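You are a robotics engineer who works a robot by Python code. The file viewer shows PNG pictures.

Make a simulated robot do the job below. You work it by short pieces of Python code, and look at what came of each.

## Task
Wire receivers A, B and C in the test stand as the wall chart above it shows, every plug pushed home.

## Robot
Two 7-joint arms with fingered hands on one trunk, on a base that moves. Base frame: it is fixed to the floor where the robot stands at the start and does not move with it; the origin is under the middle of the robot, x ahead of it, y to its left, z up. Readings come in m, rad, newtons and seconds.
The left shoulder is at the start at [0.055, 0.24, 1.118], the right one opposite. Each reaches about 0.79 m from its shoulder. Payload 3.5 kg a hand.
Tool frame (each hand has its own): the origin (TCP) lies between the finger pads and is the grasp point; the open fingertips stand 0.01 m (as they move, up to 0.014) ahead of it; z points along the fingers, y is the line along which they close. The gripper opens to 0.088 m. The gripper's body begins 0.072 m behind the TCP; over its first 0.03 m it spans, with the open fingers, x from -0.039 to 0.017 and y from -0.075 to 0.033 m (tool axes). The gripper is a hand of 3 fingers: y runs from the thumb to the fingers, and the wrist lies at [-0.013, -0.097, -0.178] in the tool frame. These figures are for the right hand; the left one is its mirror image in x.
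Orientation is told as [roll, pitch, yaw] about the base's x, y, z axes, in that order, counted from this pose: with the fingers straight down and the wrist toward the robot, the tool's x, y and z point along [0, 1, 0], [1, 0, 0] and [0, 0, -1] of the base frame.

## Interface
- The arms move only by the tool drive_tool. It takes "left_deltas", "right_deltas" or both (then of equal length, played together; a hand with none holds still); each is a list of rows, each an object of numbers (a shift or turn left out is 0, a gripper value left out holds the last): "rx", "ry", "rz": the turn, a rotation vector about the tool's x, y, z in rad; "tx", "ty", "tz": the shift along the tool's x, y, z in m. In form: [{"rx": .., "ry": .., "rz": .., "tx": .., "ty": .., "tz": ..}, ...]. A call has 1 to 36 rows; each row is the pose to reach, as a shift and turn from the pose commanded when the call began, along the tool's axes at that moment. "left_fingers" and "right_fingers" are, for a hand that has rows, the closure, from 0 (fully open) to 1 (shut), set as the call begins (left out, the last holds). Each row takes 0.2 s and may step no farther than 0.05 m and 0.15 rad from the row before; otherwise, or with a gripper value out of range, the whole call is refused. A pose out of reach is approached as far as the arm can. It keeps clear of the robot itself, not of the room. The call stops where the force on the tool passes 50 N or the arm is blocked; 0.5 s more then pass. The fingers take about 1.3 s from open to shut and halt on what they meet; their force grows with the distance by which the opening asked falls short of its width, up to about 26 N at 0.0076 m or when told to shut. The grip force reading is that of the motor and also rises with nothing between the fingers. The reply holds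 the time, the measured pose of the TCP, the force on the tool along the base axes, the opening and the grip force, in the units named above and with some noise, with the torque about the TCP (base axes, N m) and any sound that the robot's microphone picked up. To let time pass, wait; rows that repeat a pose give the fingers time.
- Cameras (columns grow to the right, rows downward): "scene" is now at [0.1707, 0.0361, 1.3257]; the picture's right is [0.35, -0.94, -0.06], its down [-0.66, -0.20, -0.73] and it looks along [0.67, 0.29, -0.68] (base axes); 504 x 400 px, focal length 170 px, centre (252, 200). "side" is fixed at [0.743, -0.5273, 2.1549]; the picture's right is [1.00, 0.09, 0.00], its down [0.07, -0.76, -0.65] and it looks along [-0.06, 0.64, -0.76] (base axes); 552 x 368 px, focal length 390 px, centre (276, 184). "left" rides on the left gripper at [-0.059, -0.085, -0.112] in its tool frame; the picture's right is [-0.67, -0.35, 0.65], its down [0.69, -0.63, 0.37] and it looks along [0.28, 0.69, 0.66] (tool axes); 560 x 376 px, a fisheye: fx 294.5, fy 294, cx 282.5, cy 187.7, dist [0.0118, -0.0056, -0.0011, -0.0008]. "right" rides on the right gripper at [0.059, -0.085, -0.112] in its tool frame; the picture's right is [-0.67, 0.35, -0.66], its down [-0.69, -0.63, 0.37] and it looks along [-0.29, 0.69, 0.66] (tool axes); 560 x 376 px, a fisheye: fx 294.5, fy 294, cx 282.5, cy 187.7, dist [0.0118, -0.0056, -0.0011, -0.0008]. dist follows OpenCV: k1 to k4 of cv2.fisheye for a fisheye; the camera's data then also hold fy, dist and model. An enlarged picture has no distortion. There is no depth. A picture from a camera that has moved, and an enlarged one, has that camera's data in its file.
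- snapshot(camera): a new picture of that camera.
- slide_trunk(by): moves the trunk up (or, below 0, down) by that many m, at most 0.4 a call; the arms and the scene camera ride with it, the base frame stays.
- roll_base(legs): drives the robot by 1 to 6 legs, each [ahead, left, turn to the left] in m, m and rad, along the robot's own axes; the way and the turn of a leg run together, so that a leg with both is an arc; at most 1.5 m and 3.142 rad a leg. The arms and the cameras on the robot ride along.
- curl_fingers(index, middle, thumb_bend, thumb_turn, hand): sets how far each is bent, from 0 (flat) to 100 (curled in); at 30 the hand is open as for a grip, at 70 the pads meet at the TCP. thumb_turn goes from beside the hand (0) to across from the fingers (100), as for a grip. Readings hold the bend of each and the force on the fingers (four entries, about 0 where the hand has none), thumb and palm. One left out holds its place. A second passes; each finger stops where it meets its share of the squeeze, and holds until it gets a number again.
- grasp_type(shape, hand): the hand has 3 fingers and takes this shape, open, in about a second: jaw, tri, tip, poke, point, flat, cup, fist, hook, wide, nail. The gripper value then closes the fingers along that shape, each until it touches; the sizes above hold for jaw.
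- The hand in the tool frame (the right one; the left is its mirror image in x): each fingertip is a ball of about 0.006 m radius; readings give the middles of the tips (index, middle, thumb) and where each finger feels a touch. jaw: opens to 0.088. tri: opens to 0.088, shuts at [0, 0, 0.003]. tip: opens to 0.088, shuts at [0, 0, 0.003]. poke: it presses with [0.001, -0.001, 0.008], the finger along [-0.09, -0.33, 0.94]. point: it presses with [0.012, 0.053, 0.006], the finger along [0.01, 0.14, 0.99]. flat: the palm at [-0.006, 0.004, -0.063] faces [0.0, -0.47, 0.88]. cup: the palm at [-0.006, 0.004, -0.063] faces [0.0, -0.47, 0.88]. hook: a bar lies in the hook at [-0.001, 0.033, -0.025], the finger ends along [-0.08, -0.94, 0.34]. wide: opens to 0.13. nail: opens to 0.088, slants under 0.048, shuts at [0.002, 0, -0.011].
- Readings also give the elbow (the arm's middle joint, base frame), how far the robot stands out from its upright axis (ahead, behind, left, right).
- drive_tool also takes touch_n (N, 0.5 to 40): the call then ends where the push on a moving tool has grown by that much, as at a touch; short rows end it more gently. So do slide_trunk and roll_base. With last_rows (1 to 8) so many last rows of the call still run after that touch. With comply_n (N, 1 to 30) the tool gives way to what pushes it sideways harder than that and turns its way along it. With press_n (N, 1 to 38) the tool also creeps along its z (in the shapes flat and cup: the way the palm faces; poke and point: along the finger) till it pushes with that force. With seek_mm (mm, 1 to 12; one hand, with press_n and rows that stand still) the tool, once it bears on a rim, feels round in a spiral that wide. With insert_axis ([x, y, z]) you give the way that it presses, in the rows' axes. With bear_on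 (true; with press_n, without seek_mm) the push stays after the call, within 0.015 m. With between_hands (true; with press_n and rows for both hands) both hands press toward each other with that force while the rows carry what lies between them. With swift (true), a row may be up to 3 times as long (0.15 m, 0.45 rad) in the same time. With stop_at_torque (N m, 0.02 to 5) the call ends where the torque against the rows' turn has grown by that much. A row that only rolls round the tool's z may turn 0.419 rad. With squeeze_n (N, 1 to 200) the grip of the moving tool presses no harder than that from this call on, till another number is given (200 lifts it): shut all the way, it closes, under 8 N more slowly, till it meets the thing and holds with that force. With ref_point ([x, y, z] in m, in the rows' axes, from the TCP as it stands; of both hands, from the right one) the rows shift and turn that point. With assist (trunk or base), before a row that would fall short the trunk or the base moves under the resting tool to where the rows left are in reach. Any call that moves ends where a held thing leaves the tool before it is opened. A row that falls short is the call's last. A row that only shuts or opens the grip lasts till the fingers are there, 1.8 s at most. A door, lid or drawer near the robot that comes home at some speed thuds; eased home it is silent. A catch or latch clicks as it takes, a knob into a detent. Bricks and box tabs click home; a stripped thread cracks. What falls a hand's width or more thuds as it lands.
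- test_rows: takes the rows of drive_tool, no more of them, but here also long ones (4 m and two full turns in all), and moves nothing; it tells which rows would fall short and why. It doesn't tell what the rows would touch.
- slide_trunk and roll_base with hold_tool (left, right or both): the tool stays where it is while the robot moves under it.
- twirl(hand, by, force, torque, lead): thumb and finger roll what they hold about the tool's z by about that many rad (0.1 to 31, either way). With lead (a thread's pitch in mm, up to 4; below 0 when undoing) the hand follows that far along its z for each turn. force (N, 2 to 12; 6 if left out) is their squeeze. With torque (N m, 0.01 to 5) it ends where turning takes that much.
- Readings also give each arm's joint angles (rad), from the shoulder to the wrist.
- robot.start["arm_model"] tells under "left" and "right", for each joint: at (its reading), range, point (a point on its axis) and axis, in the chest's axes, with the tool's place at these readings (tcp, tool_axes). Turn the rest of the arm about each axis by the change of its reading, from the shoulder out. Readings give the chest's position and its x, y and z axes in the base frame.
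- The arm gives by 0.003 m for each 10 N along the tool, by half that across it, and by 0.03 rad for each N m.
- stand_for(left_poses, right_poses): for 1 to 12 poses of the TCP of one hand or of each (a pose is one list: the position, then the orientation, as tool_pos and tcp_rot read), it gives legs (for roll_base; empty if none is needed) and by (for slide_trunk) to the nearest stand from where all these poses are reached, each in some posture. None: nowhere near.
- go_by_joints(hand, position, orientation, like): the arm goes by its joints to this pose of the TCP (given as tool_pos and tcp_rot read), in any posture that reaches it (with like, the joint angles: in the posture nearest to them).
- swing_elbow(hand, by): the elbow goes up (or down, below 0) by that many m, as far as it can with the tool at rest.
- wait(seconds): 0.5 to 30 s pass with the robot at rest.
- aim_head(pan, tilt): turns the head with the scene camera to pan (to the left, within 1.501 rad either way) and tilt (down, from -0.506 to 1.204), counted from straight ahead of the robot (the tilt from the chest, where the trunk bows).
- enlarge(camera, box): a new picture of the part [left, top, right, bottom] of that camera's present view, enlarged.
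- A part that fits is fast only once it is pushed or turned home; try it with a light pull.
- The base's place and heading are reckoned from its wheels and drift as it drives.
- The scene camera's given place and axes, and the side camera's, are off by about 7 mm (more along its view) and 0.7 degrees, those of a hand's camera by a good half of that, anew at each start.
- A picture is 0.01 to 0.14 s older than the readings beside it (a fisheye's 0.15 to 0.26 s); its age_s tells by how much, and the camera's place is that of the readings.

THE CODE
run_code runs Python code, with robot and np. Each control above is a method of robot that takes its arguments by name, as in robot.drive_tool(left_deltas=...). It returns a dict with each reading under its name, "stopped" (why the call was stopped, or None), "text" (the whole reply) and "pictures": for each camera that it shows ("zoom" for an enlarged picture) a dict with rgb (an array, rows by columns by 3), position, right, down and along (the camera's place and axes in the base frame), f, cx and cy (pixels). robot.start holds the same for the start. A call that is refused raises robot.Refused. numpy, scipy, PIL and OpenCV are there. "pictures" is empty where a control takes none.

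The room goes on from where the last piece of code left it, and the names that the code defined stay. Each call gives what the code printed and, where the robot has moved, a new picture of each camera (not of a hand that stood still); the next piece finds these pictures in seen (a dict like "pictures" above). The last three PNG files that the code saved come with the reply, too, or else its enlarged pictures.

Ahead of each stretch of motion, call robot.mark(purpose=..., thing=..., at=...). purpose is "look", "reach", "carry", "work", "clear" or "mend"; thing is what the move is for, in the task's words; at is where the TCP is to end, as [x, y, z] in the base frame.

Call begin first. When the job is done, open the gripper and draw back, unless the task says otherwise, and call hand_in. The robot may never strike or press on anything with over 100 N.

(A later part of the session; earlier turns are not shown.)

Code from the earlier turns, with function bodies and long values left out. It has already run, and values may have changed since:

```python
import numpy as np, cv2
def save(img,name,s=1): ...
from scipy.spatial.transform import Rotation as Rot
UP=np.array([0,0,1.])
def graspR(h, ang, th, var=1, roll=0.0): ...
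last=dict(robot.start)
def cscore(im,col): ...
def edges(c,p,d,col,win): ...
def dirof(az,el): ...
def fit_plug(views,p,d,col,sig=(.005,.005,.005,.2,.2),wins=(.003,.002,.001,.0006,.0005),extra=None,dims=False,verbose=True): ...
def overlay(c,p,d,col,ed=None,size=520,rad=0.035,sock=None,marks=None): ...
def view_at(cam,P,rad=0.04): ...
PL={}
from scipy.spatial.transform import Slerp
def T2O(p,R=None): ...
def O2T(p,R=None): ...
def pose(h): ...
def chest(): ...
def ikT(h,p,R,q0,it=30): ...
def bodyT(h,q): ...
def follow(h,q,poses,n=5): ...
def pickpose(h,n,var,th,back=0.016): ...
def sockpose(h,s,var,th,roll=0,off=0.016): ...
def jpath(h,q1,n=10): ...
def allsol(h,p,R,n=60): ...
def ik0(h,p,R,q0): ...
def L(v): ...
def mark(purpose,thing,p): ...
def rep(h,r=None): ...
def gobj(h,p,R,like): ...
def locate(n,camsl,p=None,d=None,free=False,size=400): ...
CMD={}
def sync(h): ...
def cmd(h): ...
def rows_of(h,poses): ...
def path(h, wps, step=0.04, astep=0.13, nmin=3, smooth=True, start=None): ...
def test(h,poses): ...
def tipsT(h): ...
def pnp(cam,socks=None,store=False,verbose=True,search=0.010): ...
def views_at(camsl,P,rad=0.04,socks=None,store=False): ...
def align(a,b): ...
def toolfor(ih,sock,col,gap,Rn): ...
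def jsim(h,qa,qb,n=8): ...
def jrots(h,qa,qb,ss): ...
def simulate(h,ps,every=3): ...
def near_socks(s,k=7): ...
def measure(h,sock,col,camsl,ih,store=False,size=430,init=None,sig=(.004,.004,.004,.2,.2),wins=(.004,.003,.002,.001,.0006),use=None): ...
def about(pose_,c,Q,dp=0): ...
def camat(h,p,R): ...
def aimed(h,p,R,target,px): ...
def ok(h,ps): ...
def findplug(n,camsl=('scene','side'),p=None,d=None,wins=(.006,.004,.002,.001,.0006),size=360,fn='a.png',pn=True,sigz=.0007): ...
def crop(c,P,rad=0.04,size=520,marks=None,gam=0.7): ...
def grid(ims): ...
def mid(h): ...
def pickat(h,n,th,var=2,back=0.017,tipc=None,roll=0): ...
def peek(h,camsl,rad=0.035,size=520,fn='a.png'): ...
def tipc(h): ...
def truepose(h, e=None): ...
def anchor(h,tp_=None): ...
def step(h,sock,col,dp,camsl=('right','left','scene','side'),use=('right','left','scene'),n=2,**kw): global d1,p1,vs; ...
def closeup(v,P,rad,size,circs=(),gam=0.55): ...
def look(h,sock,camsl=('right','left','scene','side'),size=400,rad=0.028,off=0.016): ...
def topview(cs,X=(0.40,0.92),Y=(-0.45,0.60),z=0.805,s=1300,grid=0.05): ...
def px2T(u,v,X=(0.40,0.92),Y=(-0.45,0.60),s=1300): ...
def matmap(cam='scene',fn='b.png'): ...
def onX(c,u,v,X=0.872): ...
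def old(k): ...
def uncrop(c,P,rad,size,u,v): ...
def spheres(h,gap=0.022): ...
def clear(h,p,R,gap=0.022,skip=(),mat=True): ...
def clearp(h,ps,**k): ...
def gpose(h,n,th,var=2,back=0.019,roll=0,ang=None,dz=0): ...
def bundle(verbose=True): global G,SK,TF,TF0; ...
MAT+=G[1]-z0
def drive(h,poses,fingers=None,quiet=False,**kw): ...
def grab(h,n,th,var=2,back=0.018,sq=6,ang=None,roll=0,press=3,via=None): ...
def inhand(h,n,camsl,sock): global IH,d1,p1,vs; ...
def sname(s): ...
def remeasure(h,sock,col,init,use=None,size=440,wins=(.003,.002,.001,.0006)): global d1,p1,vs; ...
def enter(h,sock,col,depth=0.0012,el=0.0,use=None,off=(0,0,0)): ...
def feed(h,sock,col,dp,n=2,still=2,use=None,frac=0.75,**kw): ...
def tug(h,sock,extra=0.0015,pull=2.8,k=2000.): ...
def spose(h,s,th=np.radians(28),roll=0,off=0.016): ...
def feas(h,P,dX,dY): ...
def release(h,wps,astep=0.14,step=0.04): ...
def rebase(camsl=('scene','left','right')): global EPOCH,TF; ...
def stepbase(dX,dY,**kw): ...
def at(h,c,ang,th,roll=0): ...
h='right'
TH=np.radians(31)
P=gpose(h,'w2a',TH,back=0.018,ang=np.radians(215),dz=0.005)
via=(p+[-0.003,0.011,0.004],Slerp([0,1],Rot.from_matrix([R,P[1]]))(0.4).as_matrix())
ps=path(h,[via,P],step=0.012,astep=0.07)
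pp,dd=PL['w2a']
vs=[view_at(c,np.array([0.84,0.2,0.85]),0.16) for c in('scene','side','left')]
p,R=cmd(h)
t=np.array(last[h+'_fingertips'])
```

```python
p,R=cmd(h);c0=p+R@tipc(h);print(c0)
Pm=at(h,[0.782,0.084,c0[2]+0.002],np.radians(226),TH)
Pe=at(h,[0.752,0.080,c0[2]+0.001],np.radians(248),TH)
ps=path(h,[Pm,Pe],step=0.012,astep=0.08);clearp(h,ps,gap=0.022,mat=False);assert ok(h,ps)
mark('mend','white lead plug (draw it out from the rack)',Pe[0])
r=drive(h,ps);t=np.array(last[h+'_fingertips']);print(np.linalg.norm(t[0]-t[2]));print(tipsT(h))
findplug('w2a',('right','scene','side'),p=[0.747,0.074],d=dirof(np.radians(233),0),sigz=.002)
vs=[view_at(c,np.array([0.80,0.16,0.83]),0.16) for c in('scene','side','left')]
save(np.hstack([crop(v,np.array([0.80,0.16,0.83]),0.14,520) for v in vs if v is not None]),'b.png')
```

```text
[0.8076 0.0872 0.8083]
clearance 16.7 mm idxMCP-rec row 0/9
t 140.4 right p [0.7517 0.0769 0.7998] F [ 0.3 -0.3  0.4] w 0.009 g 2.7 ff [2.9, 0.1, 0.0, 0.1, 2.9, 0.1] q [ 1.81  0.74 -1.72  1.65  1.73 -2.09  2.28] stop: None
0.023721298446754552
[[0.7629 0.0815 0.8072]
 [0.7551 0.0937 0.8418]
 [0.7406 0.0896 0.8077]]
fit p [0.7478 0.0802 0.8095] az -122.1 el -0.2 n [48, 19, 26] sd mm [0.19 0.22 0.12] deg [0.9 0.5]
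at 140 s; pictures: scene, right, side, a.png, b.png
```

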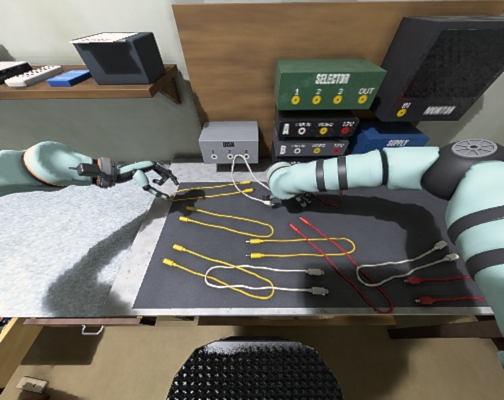

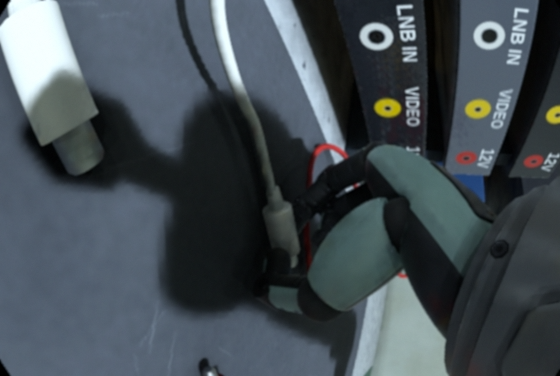

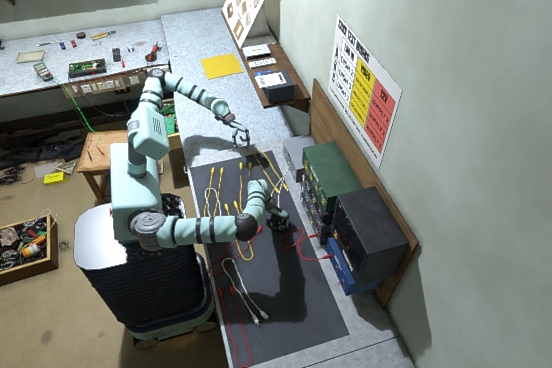

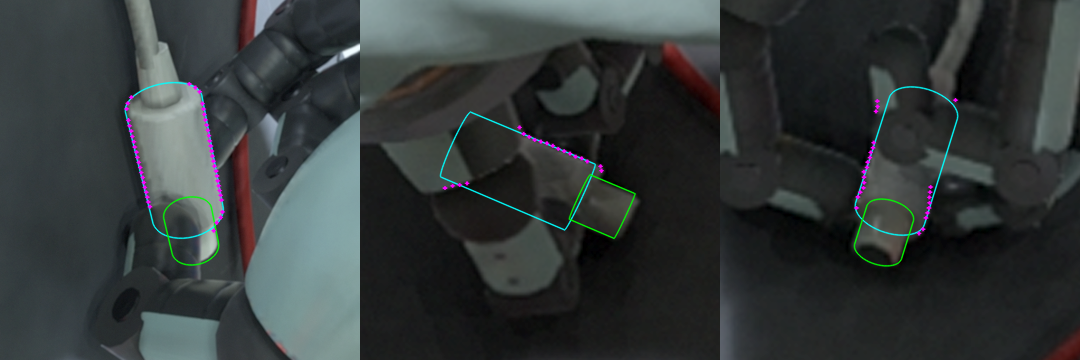

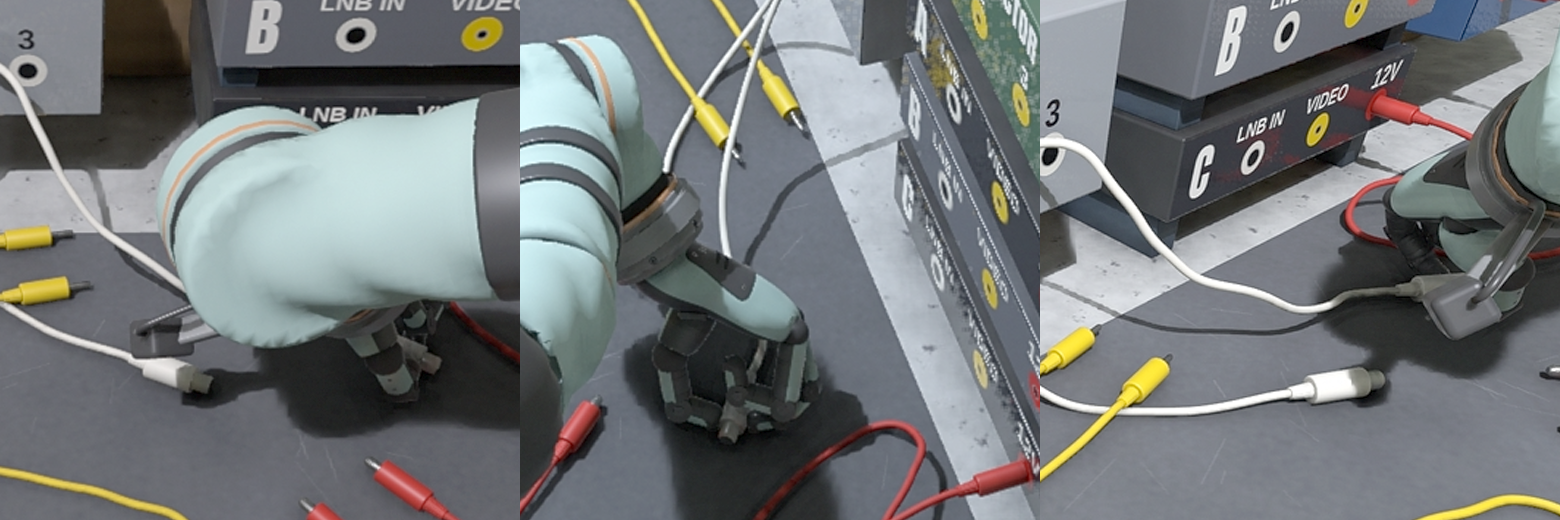

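```python
p,R=cmd(h)
mark('reach','white lead plug',p+[0.005,0.008,0.001])
r=drive(h,[(p,R)]*3,fingers=0.68,squeeze_n=200)
anchor(h)
findplug('w2a',('right','scene','side'))
pp,dd=PL['w2a'];print(pp,np.degrees(np.arctan2(dd[1],dd[0]))%360);print(tipsT(h))
```

```text
t 142.0 right p [0.7519 0.0769 0.7999] F [-0.5 -0.1 -0.1] w 0.0288 g 0.0 ff [0.0, 0.0, 0.1, 0.1, 0.1, 0.1] q [ 1.81  0.74 -1.72  1.65  1.73 -2.09  2.28] stop: None
right pnp ['CV', 'CL', 'BP', 'BV', 'BL', 'AP'] [ 0.6  2.4  0.1 -0.8 -0.5  1.1] res mm 0.04
fit p [0.7492 0.0842 0.8093] az -146.1 el 0.0 n [44, 18, 15] sd mm [0.17 0.23 0.19] deg [0.8 0.5] 
[0.7492 0.0842 0.8093] 213.93246520052227
[[0.7726 0.0764 0.8089]
 [0.7547 0.091  0.8382]
 [0.7347 0.0913 0.8099]]
at 142 s; pictures: scene, right, side, a.png
```

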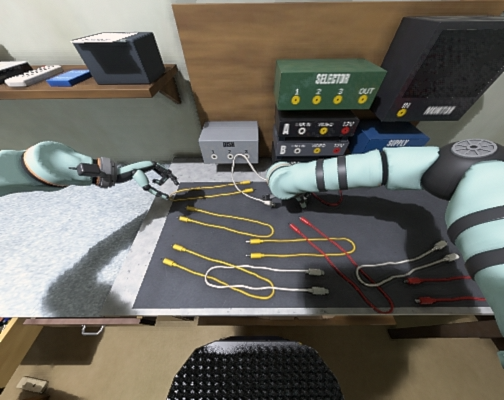

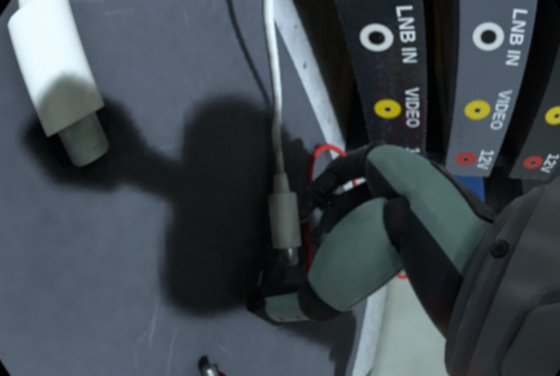

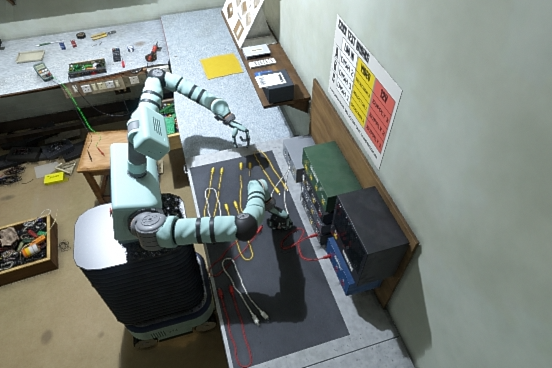

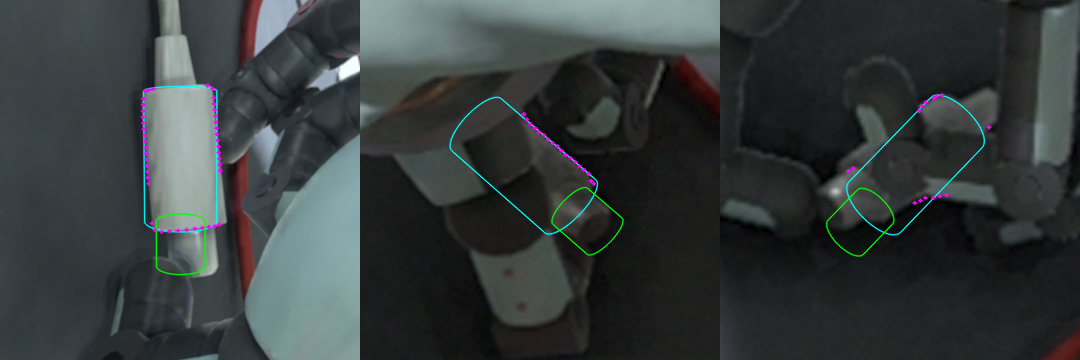

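```python
ims=[]
for p_,a_ in(([0.751,0.089],205),([0.754,0.088],200)):
    ims.append(findplug('w2a',('right','scene','side','left'),p=p_,d=dirof(np.radians(a_),0),wins=(.003,.002,.001,.0006),sigz=.002,fn=None))
save(np.vstack(ims),'a.png')
vs=[view_at(c,np.array([0.76,0.09,0.81]),0.06) for c in('right','side','left')]
save(np.hstack([crop(v,np.array([0.76,0.09,0.81]),0.05,520,gam=0.55) for v in vs if v is not None]),'b.png')
```

```text
fit p [0.7488 0.0846 0.81  ] az -145.6 el 0.7 n [43, 18, 16, 40] sd mm [0.17 0.24 0.18] deg [1.2 0.5] 
fit p [0.7558 0.0871 0.8095] az -137.6 el 0.3 n [33, 12, 16, 27] sd mm [0.3  0.27 0.15] deg [1.  0.5]
at 142 s; pictures: a.png, b.png
```

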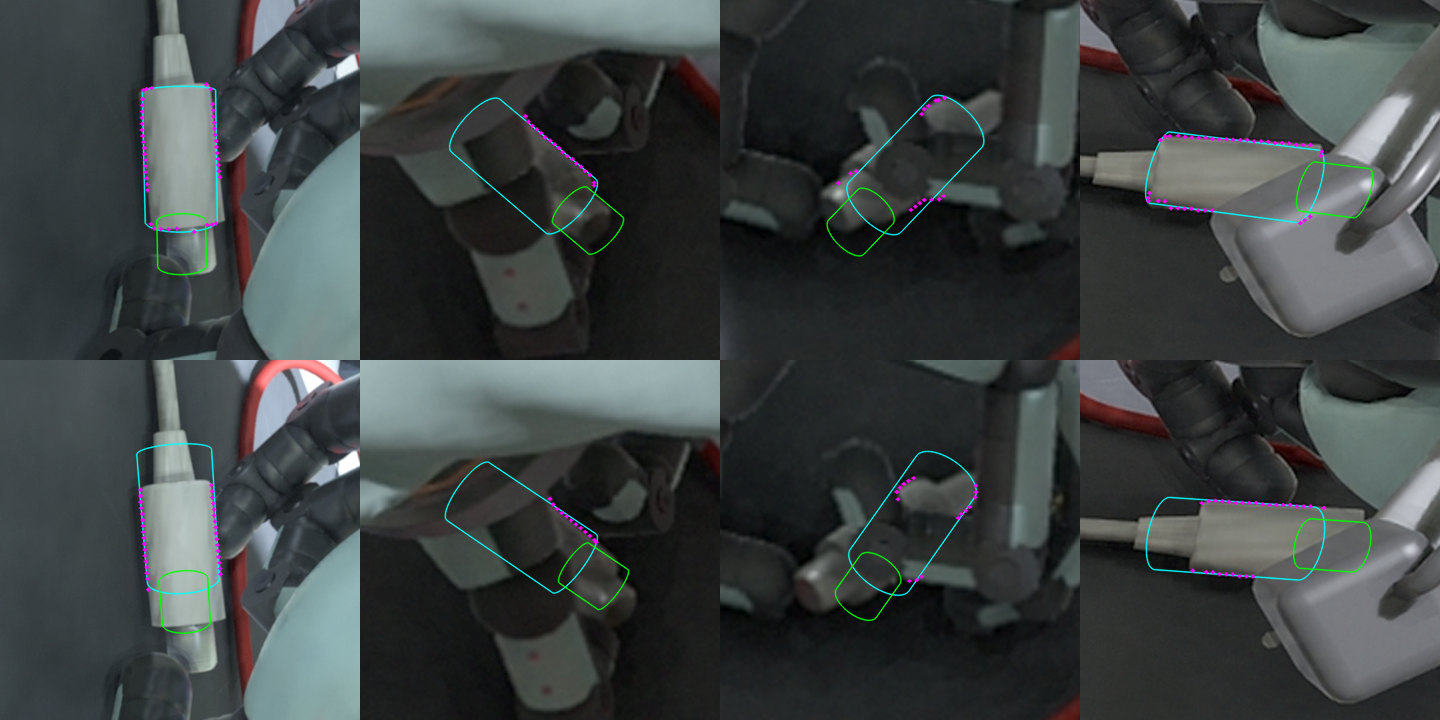

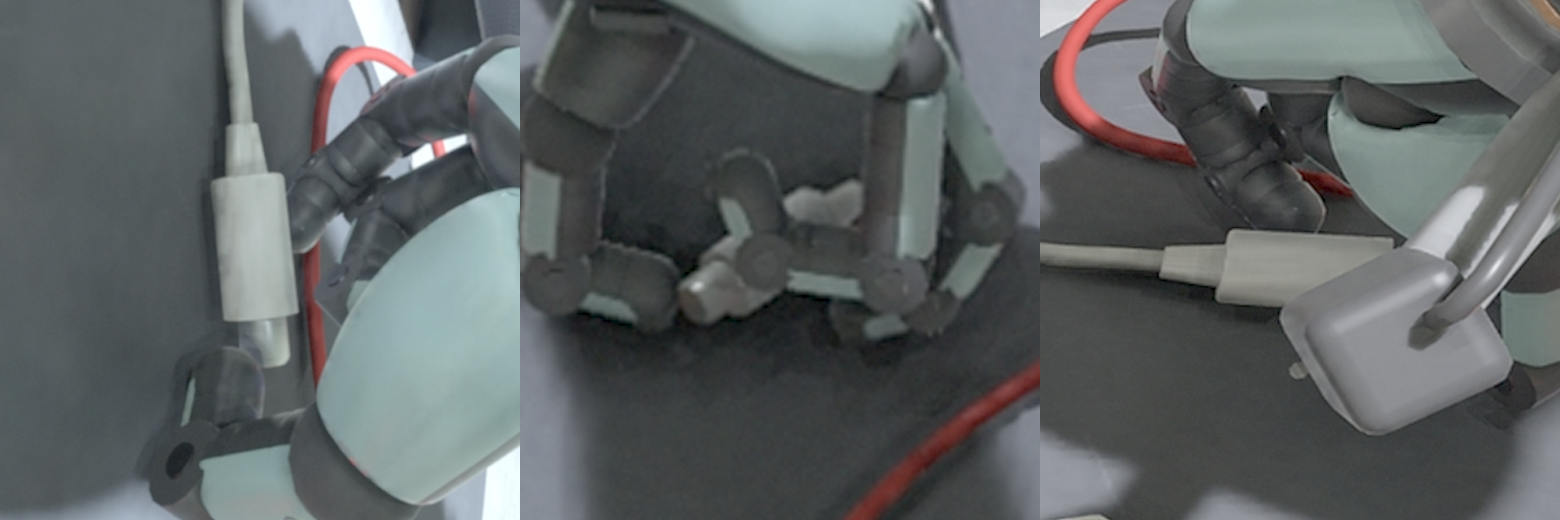

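```python
p1,d1,vs=measure(h,'CL','w',['right','scene','side','left'],None,init=(np.array([0.749,0.086,0.811]),dirof(np.radians(208),np.radians(7))),size=400,wins=(.003,.002,.001,.0006))
print(p1,np.degrees(np.arctan2(d1[1],d1[0]))%360,np.degrees(np.arcsin(d1[2])));print(truepose(h)[0],cmd(h)[0])
```

```text
right pnp ['CV', 'CL', 'BP', 'BV', 'BL', 'AP'] [ 0.6  2.4  0.1 -0.8 -0.5  1.2] res mm 0.04
scene pnp ['BP', 'BV', 'BL', 'AP', 'AV', 'AL', 'D1', 'S1', 'D2', 'S2', 'S3', 'SO', 'MI'] [ 0.3 -0.3 -0.  -0.8  0.1  0.3] res mm 0.04
side pnp ['S2', 'S3', 'SO'] [ 0.   0.3 -0.8  0.4 -0.1  0.2] res mm 0.06
left pnp ['CV', 'CL', 'BP', 'BV', 'BL', 'AP', 'AV', 'AL', 'D1', 'D2'] [-0.4 -0.7  0.2  0.5 -0.5 -1.2] res mm 0.05
fit p [0.7481 0.0868 0.8125] az -152.8 el 9.4 n [57, 17, 27, 39] sd mm [0.09 0.13 0.11] deg [0.6 0.4] 
tip-socket mm [-131.8  -30.9  -37.4] shoulder [-123.9  -26.9  -38.9] in hand [ 0.0001 -0.0072 -0.0147] [-0.7287 -0.6409  0.2413]
[0.7481 0.0868 0.8125] 207.23417325116026 9.419718067642822
right pnp ['CV', 'CL', 'BP', 'BV', 'BL', 'AP'] [ 0.6  2.4  0.1 -0.8 -0.5  1.1] res mm 0.04
[0.7498 0.0743 0.8012] [0.7505 0.0751 0.8008]
at 142 s; pictures: a.png
```

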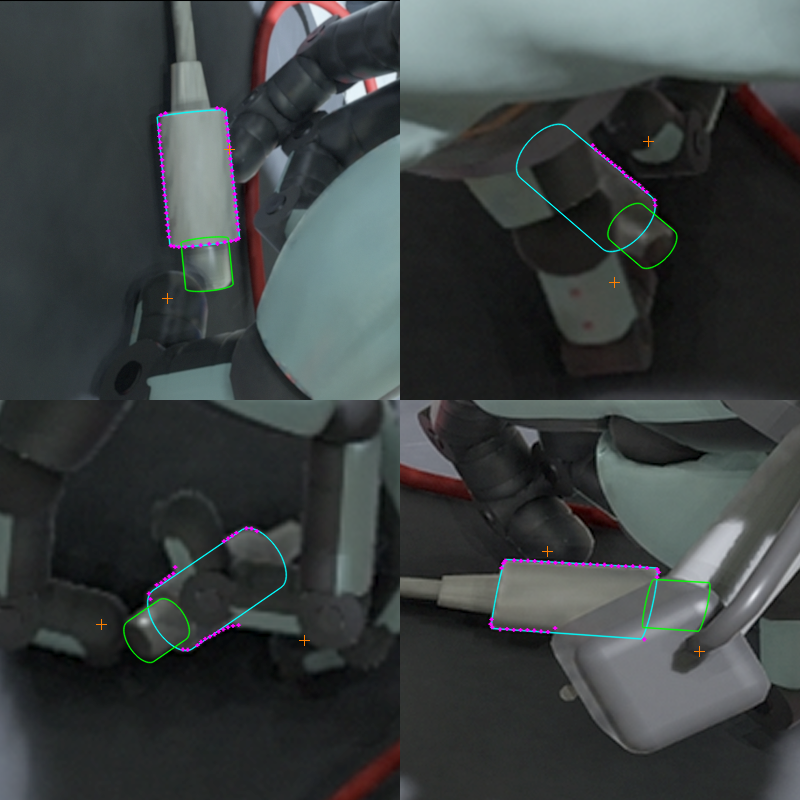

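```python
q0=np.array(last[h+'_joint angles'])
for ang in (180,185,190,195,200,207):
  for th in (28,33):
    P=at(h,[0.766,0.096,MAT+0.0055],np.radians(ang),np.radians(th));q,e,m=ik0(h,*P,[1.83,0.35,-1.82,0.75,2.31,-2.3,2.55])
    print(ang,th,np.round(q,2),round(e,4),round(m,2),clear(h,*P,gap=0.03,mat=False))
print(robot.start['arm_model']['right']['range'])
```

```text
180 28 [ 1.84  0.33 -1.92  0.64  2.77 -2.51  2.98] 0.0 0.03 (np.float64(-0.0154748741571062), 'cam', 'rec')
180 33 [ 1.76  0.18 -1.84  0.3   2.86 -2.78  2.97] 0.0003 0.0 (np.float64(-0.023420464440414252), 'wrist', 'rec')
185 28 [ 1.85  0.36 -1.9   0.73  2.68 -2.46  2.92] 0.0 0.08 (np.float64(-0.004074669011350139), 'cam', 'rec')
185 33 [ 1.81  0.26 -1.92  0.51  2.8  -2.61  2.87] 0.0 0.07 (np.float64(-0.012900760581443245), 'wrist', 'rec')
190 28 [ 1.85  0.39 -1.88  0.81  2.59 -2.41  2.86] 0.0 0.14 (np.float64(0.007863952417082164), 'cam', 'rec')
190 33 [ 1.83  0.3  -1.9   0.63  2.69 -2.53  2.81] 0.0 0.17 (np.float64(-0.0020939046582171134), 'wrist', 'rec')
195 28 [ 1.86  0.41 -1.86  0.89  2.51 -2.37  2.81] 0.0 0.19 (np.float64(0.019259038320947046), 'wrist', 'rec')
195 33 [ 1.84  0.34 -1.89  0.74  2.6  -2.48  2.76] 0.0 0.24 (np.float64(0.008787111670900856), 'wrist', 'rec')
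200 28 [ 1.86  0.44 -1.85  0.97  2.43 -2.33  2.76] 0.0 0.24 (np.float64(0.024927292461850135), 'cam', 'dish')
200 33 [ 1.85  0.37 -1.87  0.83  2.51 -2.43  2.71] 0.0 0.29 (np.float64(0.019460854440525484), 'wrist', 'dish')
207 28 [ 1.87  0.48 -1.84  1.07  2.32 -2.27  2.68] 0.0 0.32 (np.float64(0.035841744202508546), 'cam', 'dish')
207 33 [ 1.86  0.41 -1.85  0.95  2.4  -2.36  2.64] 0.0 0.36 (np.float64(0.03096038475563871), 'cam', 'dish')
[[-1.15192, 2.96706], [-0.40143, 2.56563], [-2.56563, 2.56563], [0.03491, 2.51327], [-2.86234, 2.86234], [-2.86234, 2.86234], [-3.00197, 3.00197]]
at 142 s; pictures: none, as the robot has not moved
```

```python
TH=np.radians(32)
P=at(h,[0.7635,0.0985,MAT+0.0095],np.radians(201),TH)
mark('reach','white lead plug',P[0])
ps=path(h,[P],step=0.012,astep=0.11);clearp(h,ps,gap=0.04,mat=False);assert ok(h,ps)
r=drive(h,ps,fingers=0.6)
anchor(h)
p1,d1,vs=measure(h,'CL','w',['right','scene','side','left'],None,init=(np.array([0.747,0.090,0.810]),dirof(np.radians(198),np.radians(4))),size=400,wins=(.006,.004,.002,.001,.0006))
print(p1,np.degrees(np.arctan2(d1[1],d1[0]))%360,np.degrees(np.arcsin(d1[2])));print(tipsT(h))
```

```text
clearance 22.8 mm cam-dish row 8/9
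t 144.1 right p [0.7568 0.0957 0.802 ] F [-0.6  0.1 -0.5] w 0.0352 g 0.1 ff [0.1, 0.0, 0.0, 0.0, 0.0, 0.1] q [ 1.9   0.4  -1.93  0.92  2.52 -2.34  2.69] stop: None
right no sockets seen
right no sockets seen
scene pnp ['AP', 'AV', 'AL', 'D1', 'S1', 'D2', 'S2', 'S3', 'SO', 'MI'] [ 0.4  0.   0.2 -0.1  0.   0.1] res mm 0.02
side pnp ['S2', 'SO'] [ 0.   0.4 -1.   0.5 -0.1  0.3] res mm 0.10
left pnp ['D1', 'D2'] [-0.5 -0.5 -0.2  0.4 -0.2 -0.2] res mm 0.01
fit p [0.7493 0.0907 0.8113] az -149.2 el 16.0 n [10, 18, 21, 17] sd mm [0.22 0.46 0.42] deg [1.3 1.5] 
tip-socket mm [-130.1  -27.3  -37.6] shoulder [-122.7  -22.9  -40.1] in hand [-0.0124  0.0019 -0.0032] [-0.9502  0.1596  0.2676]
[0.7493 0.0907 0.8113] 210.78434482844767 16.04655530739391
[[0.7714 0.0751 0.8098]
 [0.769  0.1035 0.8399]
 [0.7539 0.1206 0.8119]]
at 144 s; pictures: scene, right, side, a.png
```

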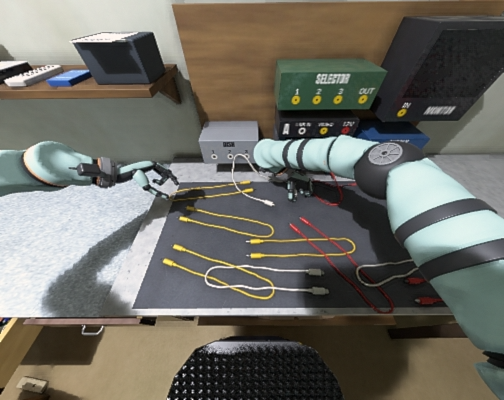

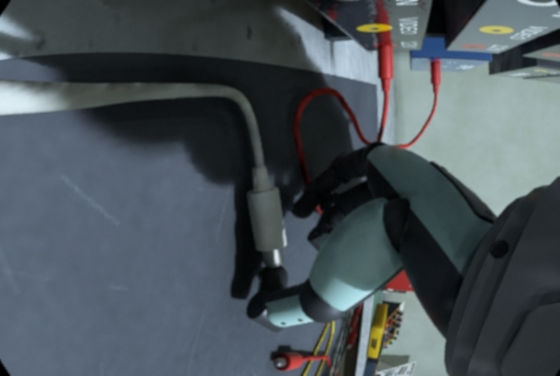

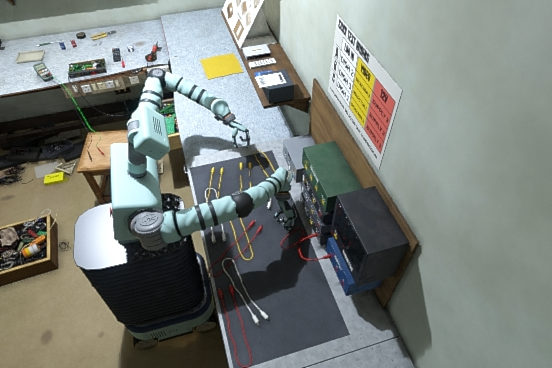

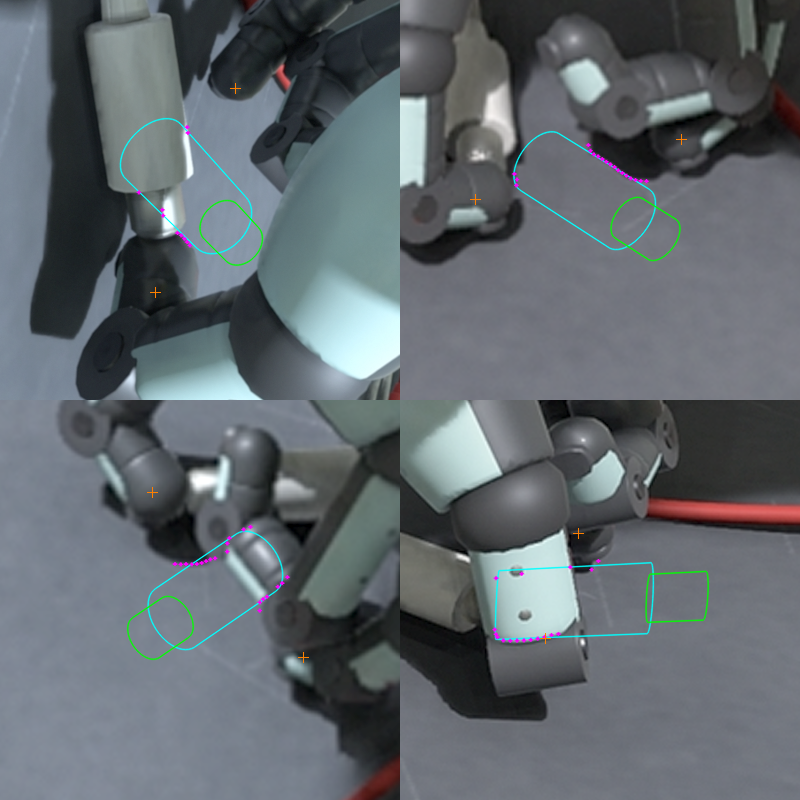

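```python
p1,d1,vs=measure(h,'CL','w',['right','scene','side','left'],None,init=(np.array([0.769,0.113,0.809]),dirof(np.radians(163),np.radians(1))),size=400,wins=(.006,.004,.002,.001,.0006))
print(p1,np.degrees(np.arctan2(d1[1],d1[0]))%360,np.degrees(np.arcsin(d1[2])));print(tipsT(h))
vs=[view_at(c,np.array([0.82,0.19,0.85]),0.16) for c in('scene','side','left')]
save(np.hstack([crop(v,np.array([0.82,0.19,0.85]),0.14,560,gam=0.8) for v in vs if v is not None]),'b.png')
```

```text
right no sockets seen
scene pnp ['AP', 'AV', 'AL', 'D1', 'S1', 'D2', 'S2', 'S3', 'SO', 'MI'] [ 0.4  0.   0.1 -0.1  0.   0.1] res mm 0.03
side pnp ['S1', 'S2', 'SO'] [-0.   0.2 -0.5  0.4 -0.1  0.3] res mm 0.10
left pnp ['D1', 'D2'] [-0.5 -0.5 -0.3  0.4 -0.2 -0.2] res mm 0.01
fit p [0.7714 0.1105 0.8079] az 177.7 el 5.4 n [37, 13, 12, 44] sd mm [0.14 0.22 0.17] deg [1.  0.7] 
tip-socket mm [-109.5   -2.8  -42.7] shoulder [-100.6   -3.1  -43.5] in hand [ 0.013  -0.0085 -0.015 ] [-0.8227 -0.3975  0.4065]
[0.7714 0.1105 0.8079] 177.65057346196903 5.352100370977973
[[0.7714 0.0751 0.8098]
 [0.769  0.1035 0.8399]
 [0.7539 0.1206 0.8119]]
at 144 s; pictures: a.png, b.png
```

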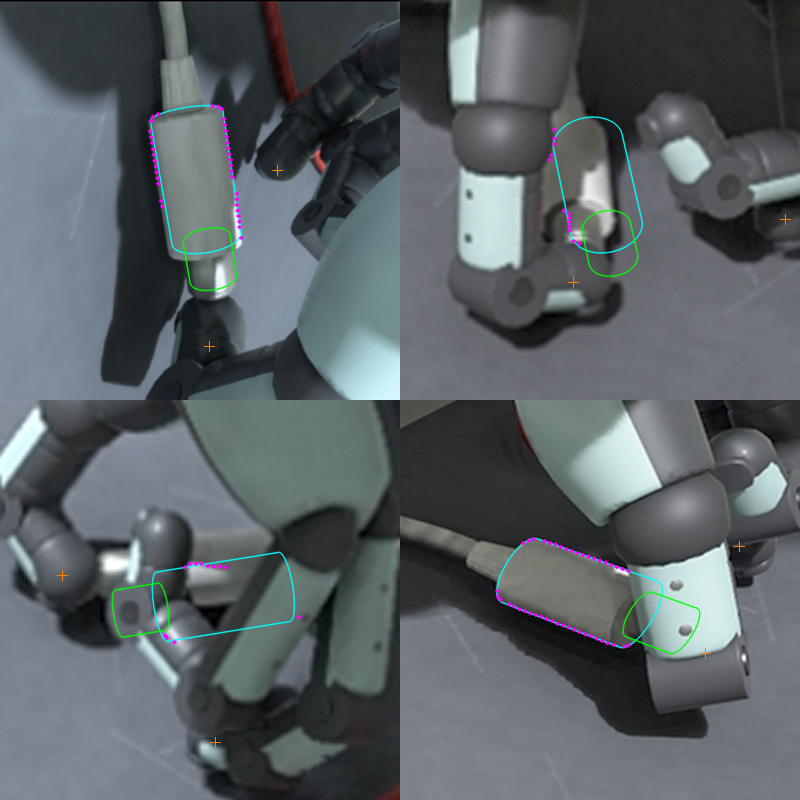

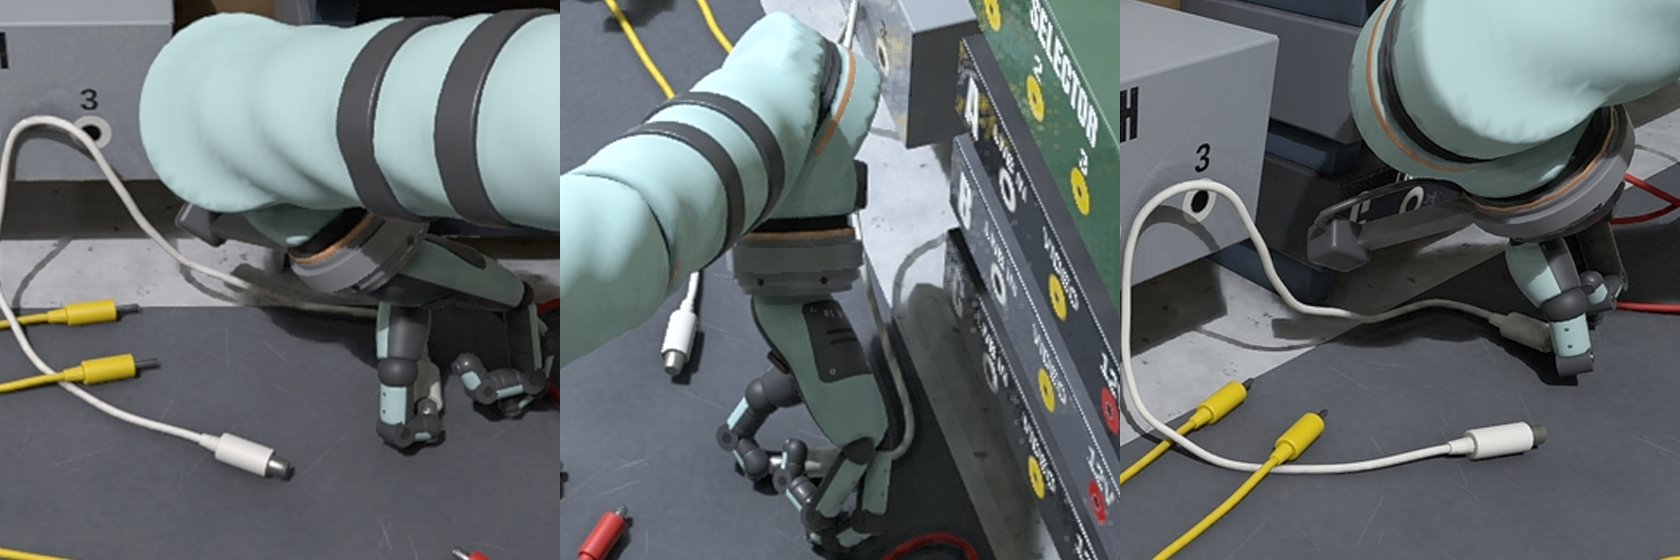

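```python
findplug('w2a',('right','scene','side','left'),p=[0.769,0.117],d=dirof(np.radians(168),0),wins=(.003,.002,.001,.0006),sigz=.002)
pp,dd=PL['w2a'];nr=np.array([dd[1],-dd[0],0]);print(nr)
tt=np.array(last[h+'_fingertips'])[2];print(tt)
q0=np.array(last[h+'_joint angles'])
for ang in (213,218,223,228):
  for th in (24,28,32):
    R2=graspR(h,np.radians(ang),np.radians(th),2);c=pp-0.014*dd+0.018*nr;c[2]=0.809
    Pq=(c-R2@tt,R2);q,e,m=ik0(h,*Pq,q0)
    print(ang,th,np.round(q,2),round(e,4),round(m,2),clear(h,*Pq,gap=0.04,mat=False),'idx',Pq[0]+R2@np.array(last[h+'_fingertips'])[0])
```

```text
right no sockets seen
fit p [0.7691 0.114  0.8096] az 184.2 el 0.4 n [42, 33, 18, 45] sd mm [0.17 0.21 0.13] deg [0.9 0.5] 
[-0.0733  0.9973  0.    ]
[ 0.0001 -0.0243 -0.0116]
213 24 [ 1.85  0.42 -1.79  0.97  2.14 -2.16  2.52] 0.0 0.48 (np.float64(0.021462291287476582), 'cam', 'dish') idx [0.8085 0.0921 0.8072]
213 28 [ 1.84  0.36 -1.8   0.86  2.19 -2.22  2.47] 0.0 0.54 (np.float64(0.017373051346112906), 'cam', 'dish') idx [0.8084 0.092  0.8072]
213 32 [ 1.83  0.29 -1.82  0.73  2.24 -2.29  2.41] 0.0 0.57 (np.float64(0.013449616029417917), 'wrist', 'dish') idx [0.8083 0.092  0.8072]
218 24 [ 1.85  0.44 -1.77  1.03  2.07 -2.12  2.46] 0.0 0.54 (np.float64(0.027150477218887532), 'idxMCP', 'rec') idx [0.812  0.0946 0.8072]
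218 28 [ 1.84  0.39 -1.78  0.93  2.11 -2.19  2.42] 0.0 0.58 (np.float64(0.02454072329028801), 'idxMCP', 'rec') idx [0.8119 0.0945 0.8072]
218 32 [ 1.83  0.33 -1.79  0.82  2.15 -2.25  2.37] 0.0 0.61 (np.float64(0.022057706065945266), 'idxMCP', 'rec') idx [0.8118 0.0944 0.8072]
223 24 [ 1.84  0.47 -1.76  1.09  1.99 -2.09  2.41] 0.0 0.6 (np.float64(0.024040223484054164), 'idxPIP', 'rec') idx [0.8152 0.0974 0.8072]
223 28 [ 1.84  0.42 -1.76  1.    2.03 -2.15  2.37] 0.0 0.64 (np.float64(0.023107509502462327), 'idxMCP', 'rec') idx [0.8151 0.0973 0.8072]
223 32 [ 1.83  0.36 -1.77  0.9   2.07 -2.22  2.32] 0.0 0.64 (np.float64(0.020803018313864115), 'idxMCP', 'rec') idx [0.815  0.0972 0.8072]
228 24 [ 1.84  0.49 -1.74  1.15  1.92 -2.06  2.35] 0.0 0.65 (np.float64(0.02016425029561792), 'idxPIP', 'rec') idx [0.8182 0.1004 0.8072]
228 28 [ 1.83  0.44 -1.74  1.07  1.96 -2.12  2.31] 0.0 0.69 (np.float64(0.019451232272759307), 'idxPIP', 'rec') idx [0.8181 0.1003 0.8072]
228 32 [ 1.83  0.39 -1.75  0.98  2.   -2.18  2.27] 0.0 0.69 (np.float64(0.018774721713737903), 'idxPIP', 'rec') idx [0.818  0.1002 0.8072]
at 144 s; pictures: a.png
```

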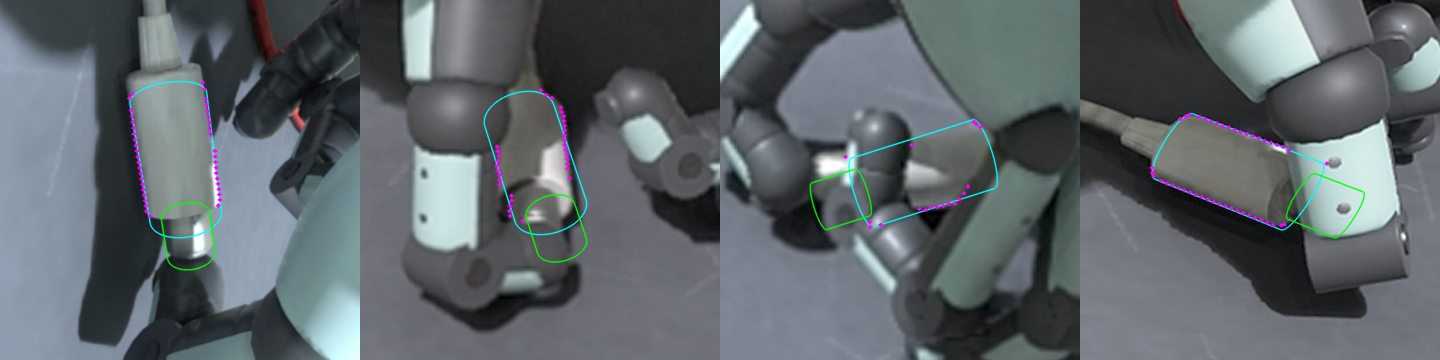

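```python
CMD[h]=T2O(*P)
TH=np.radians(31)
def thumbat(c,ang,th): 
    R2=graspR(h,np.radians(ang),th,2);return np.array(c)-R2@tt,R2
V=thumbat([0.756,0.133,0.821],205,TH);H=thumbat([0.785,0.135,0.821],214,TH)
ps=path(h,[V,H],step=0.014,astep=0.08);clearp(h,ps,gap=0.04,mat=False);assert ok(h,ps)
mark('reach','white lead plug',H[0])
r=drive(h,ps)
print(tipsT(h))
findplug('w2a',('right','scene','side','left'),p=[0.770,0.116],d=dirof(np.radians(168),0),sigz=.001)
peek(h,('right','scene','side'),rad=0.05,size=420,fn='b.png')
```

```text
clearance 13.4 mm cam-dish row 4/5
t 145.7 right p [0.7958 0.1095 0.8108] F [ 0.2 -0.3  0.1] w 0.0352 g 0.1 ff [0.0, 0.0, 0.0, 0.0, 0.1, 0.1] q [ 1.87  0.33 -1.83  0.78  2.25 -2.27  2.4 ] stop: None
[[0.8145 0.0926 0.8189]
 [0.8054 0.1197 0.8488]
 [0.7873 0.1331 0.8206]]
right no sockets seen
fit p [0.7698 0.1184 0.8085] az 173.4 el 0.5 n [28, 50, 50, 33] sd mm [0.11 0.1  0.09] deg [0.4 0.4]
at 146 s; pictures: scene, right, side, a.png, b.png
```

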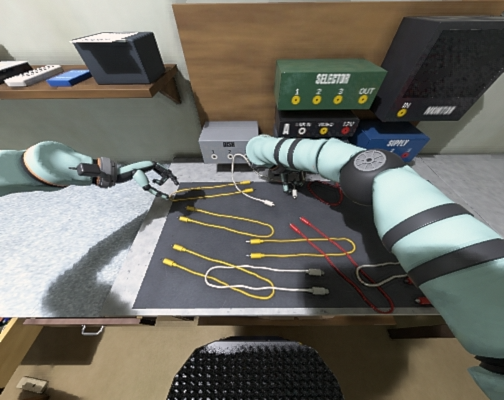

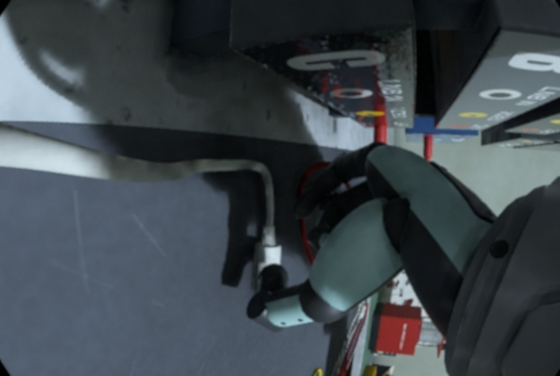

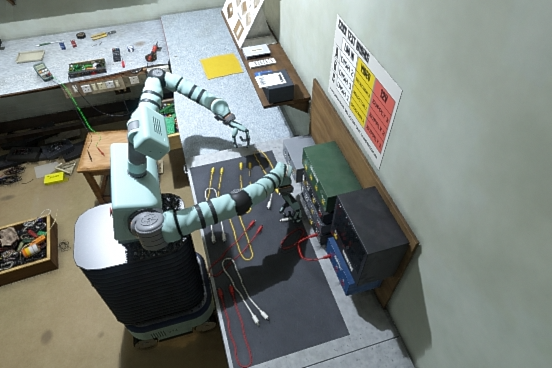

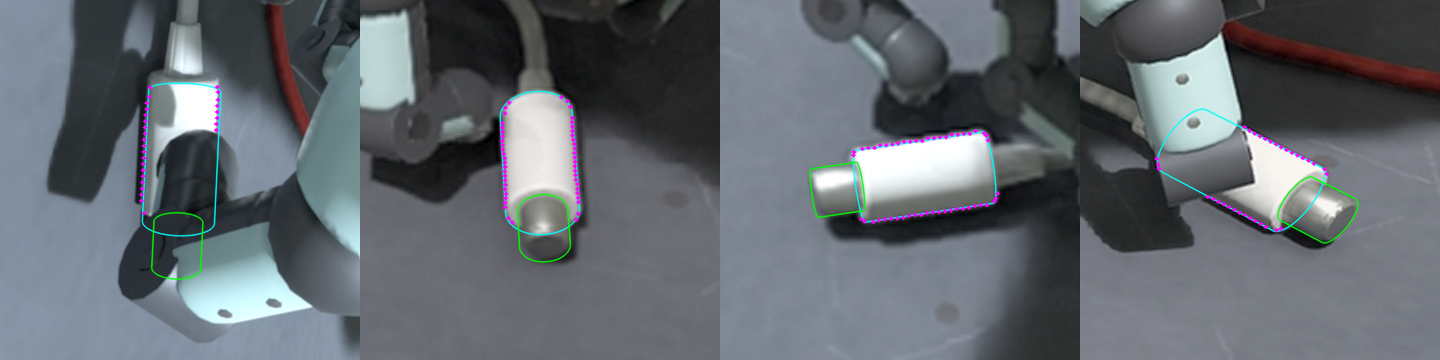

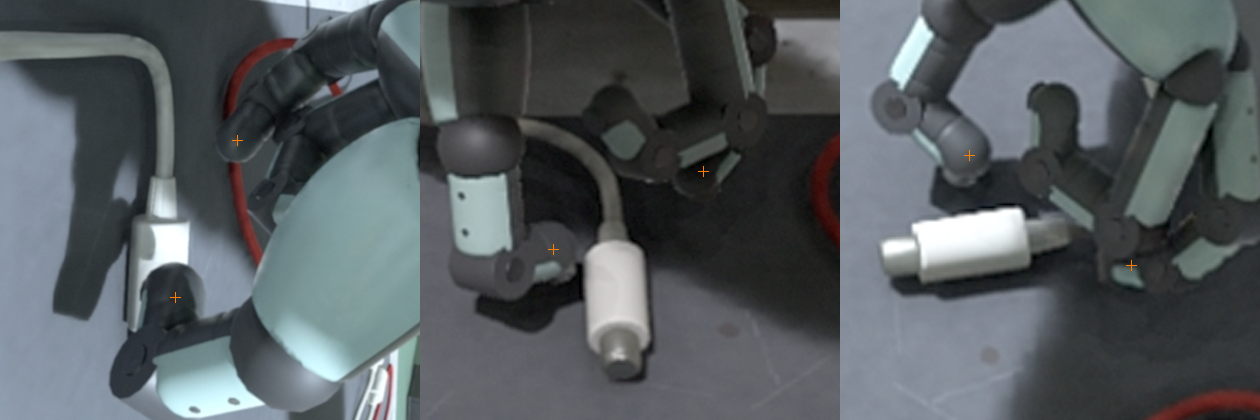

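```python
p,R=cmd(h)
A=(p+[-0.002,0,-0.0108],R);B=(A[0]+[0.003,-0.027,0],R)
ps=path(h,[A,B],step=0.009,astep=0.08);clearp(h,ps,gap=0.04,mat=False);assert ok(h,ps)
mark('work','white lead plug (turn it on the mat for the grasp)',B[0])
r=drive(h,ps);print(tipsT(h))
findplug('w2a',('right','scene','side','left'),p=[0.778,0.092],d=dirof(np.radians(195),0),sigz=.001)
peek(h,('right','scene','side'),rad=0.05,size=420,fn='b.png')
```

```text
clearance 14.1 mm cam-dish row 0/6
t 147.3 right p [0.7958 0.0837 0.7989] F [-0.9 -0.1  0.2] w 0.0352 g 0.1 ff [0.1, 0.0, 0.1, 0.0, 0.1, 0.1] q [ 1.85  0.4  -1.84  0.86  2.2  -2.22  2.39] stop: None
[[0.8152 0.0674 0.8071]
 [0.8054 0.0938 0.837 ]
 [0.7873 0.1073 0.8088]]
right no sockets seen
fit p [0.7765 0.0905 0.8088] az -157.8 el -0.1 n [30, 42, 47, 42] sd mm [0.11 0.1  0.11] deg [0.5 0.4]
at 147 s; pictures: scene, right, side, a.png, b.png
```

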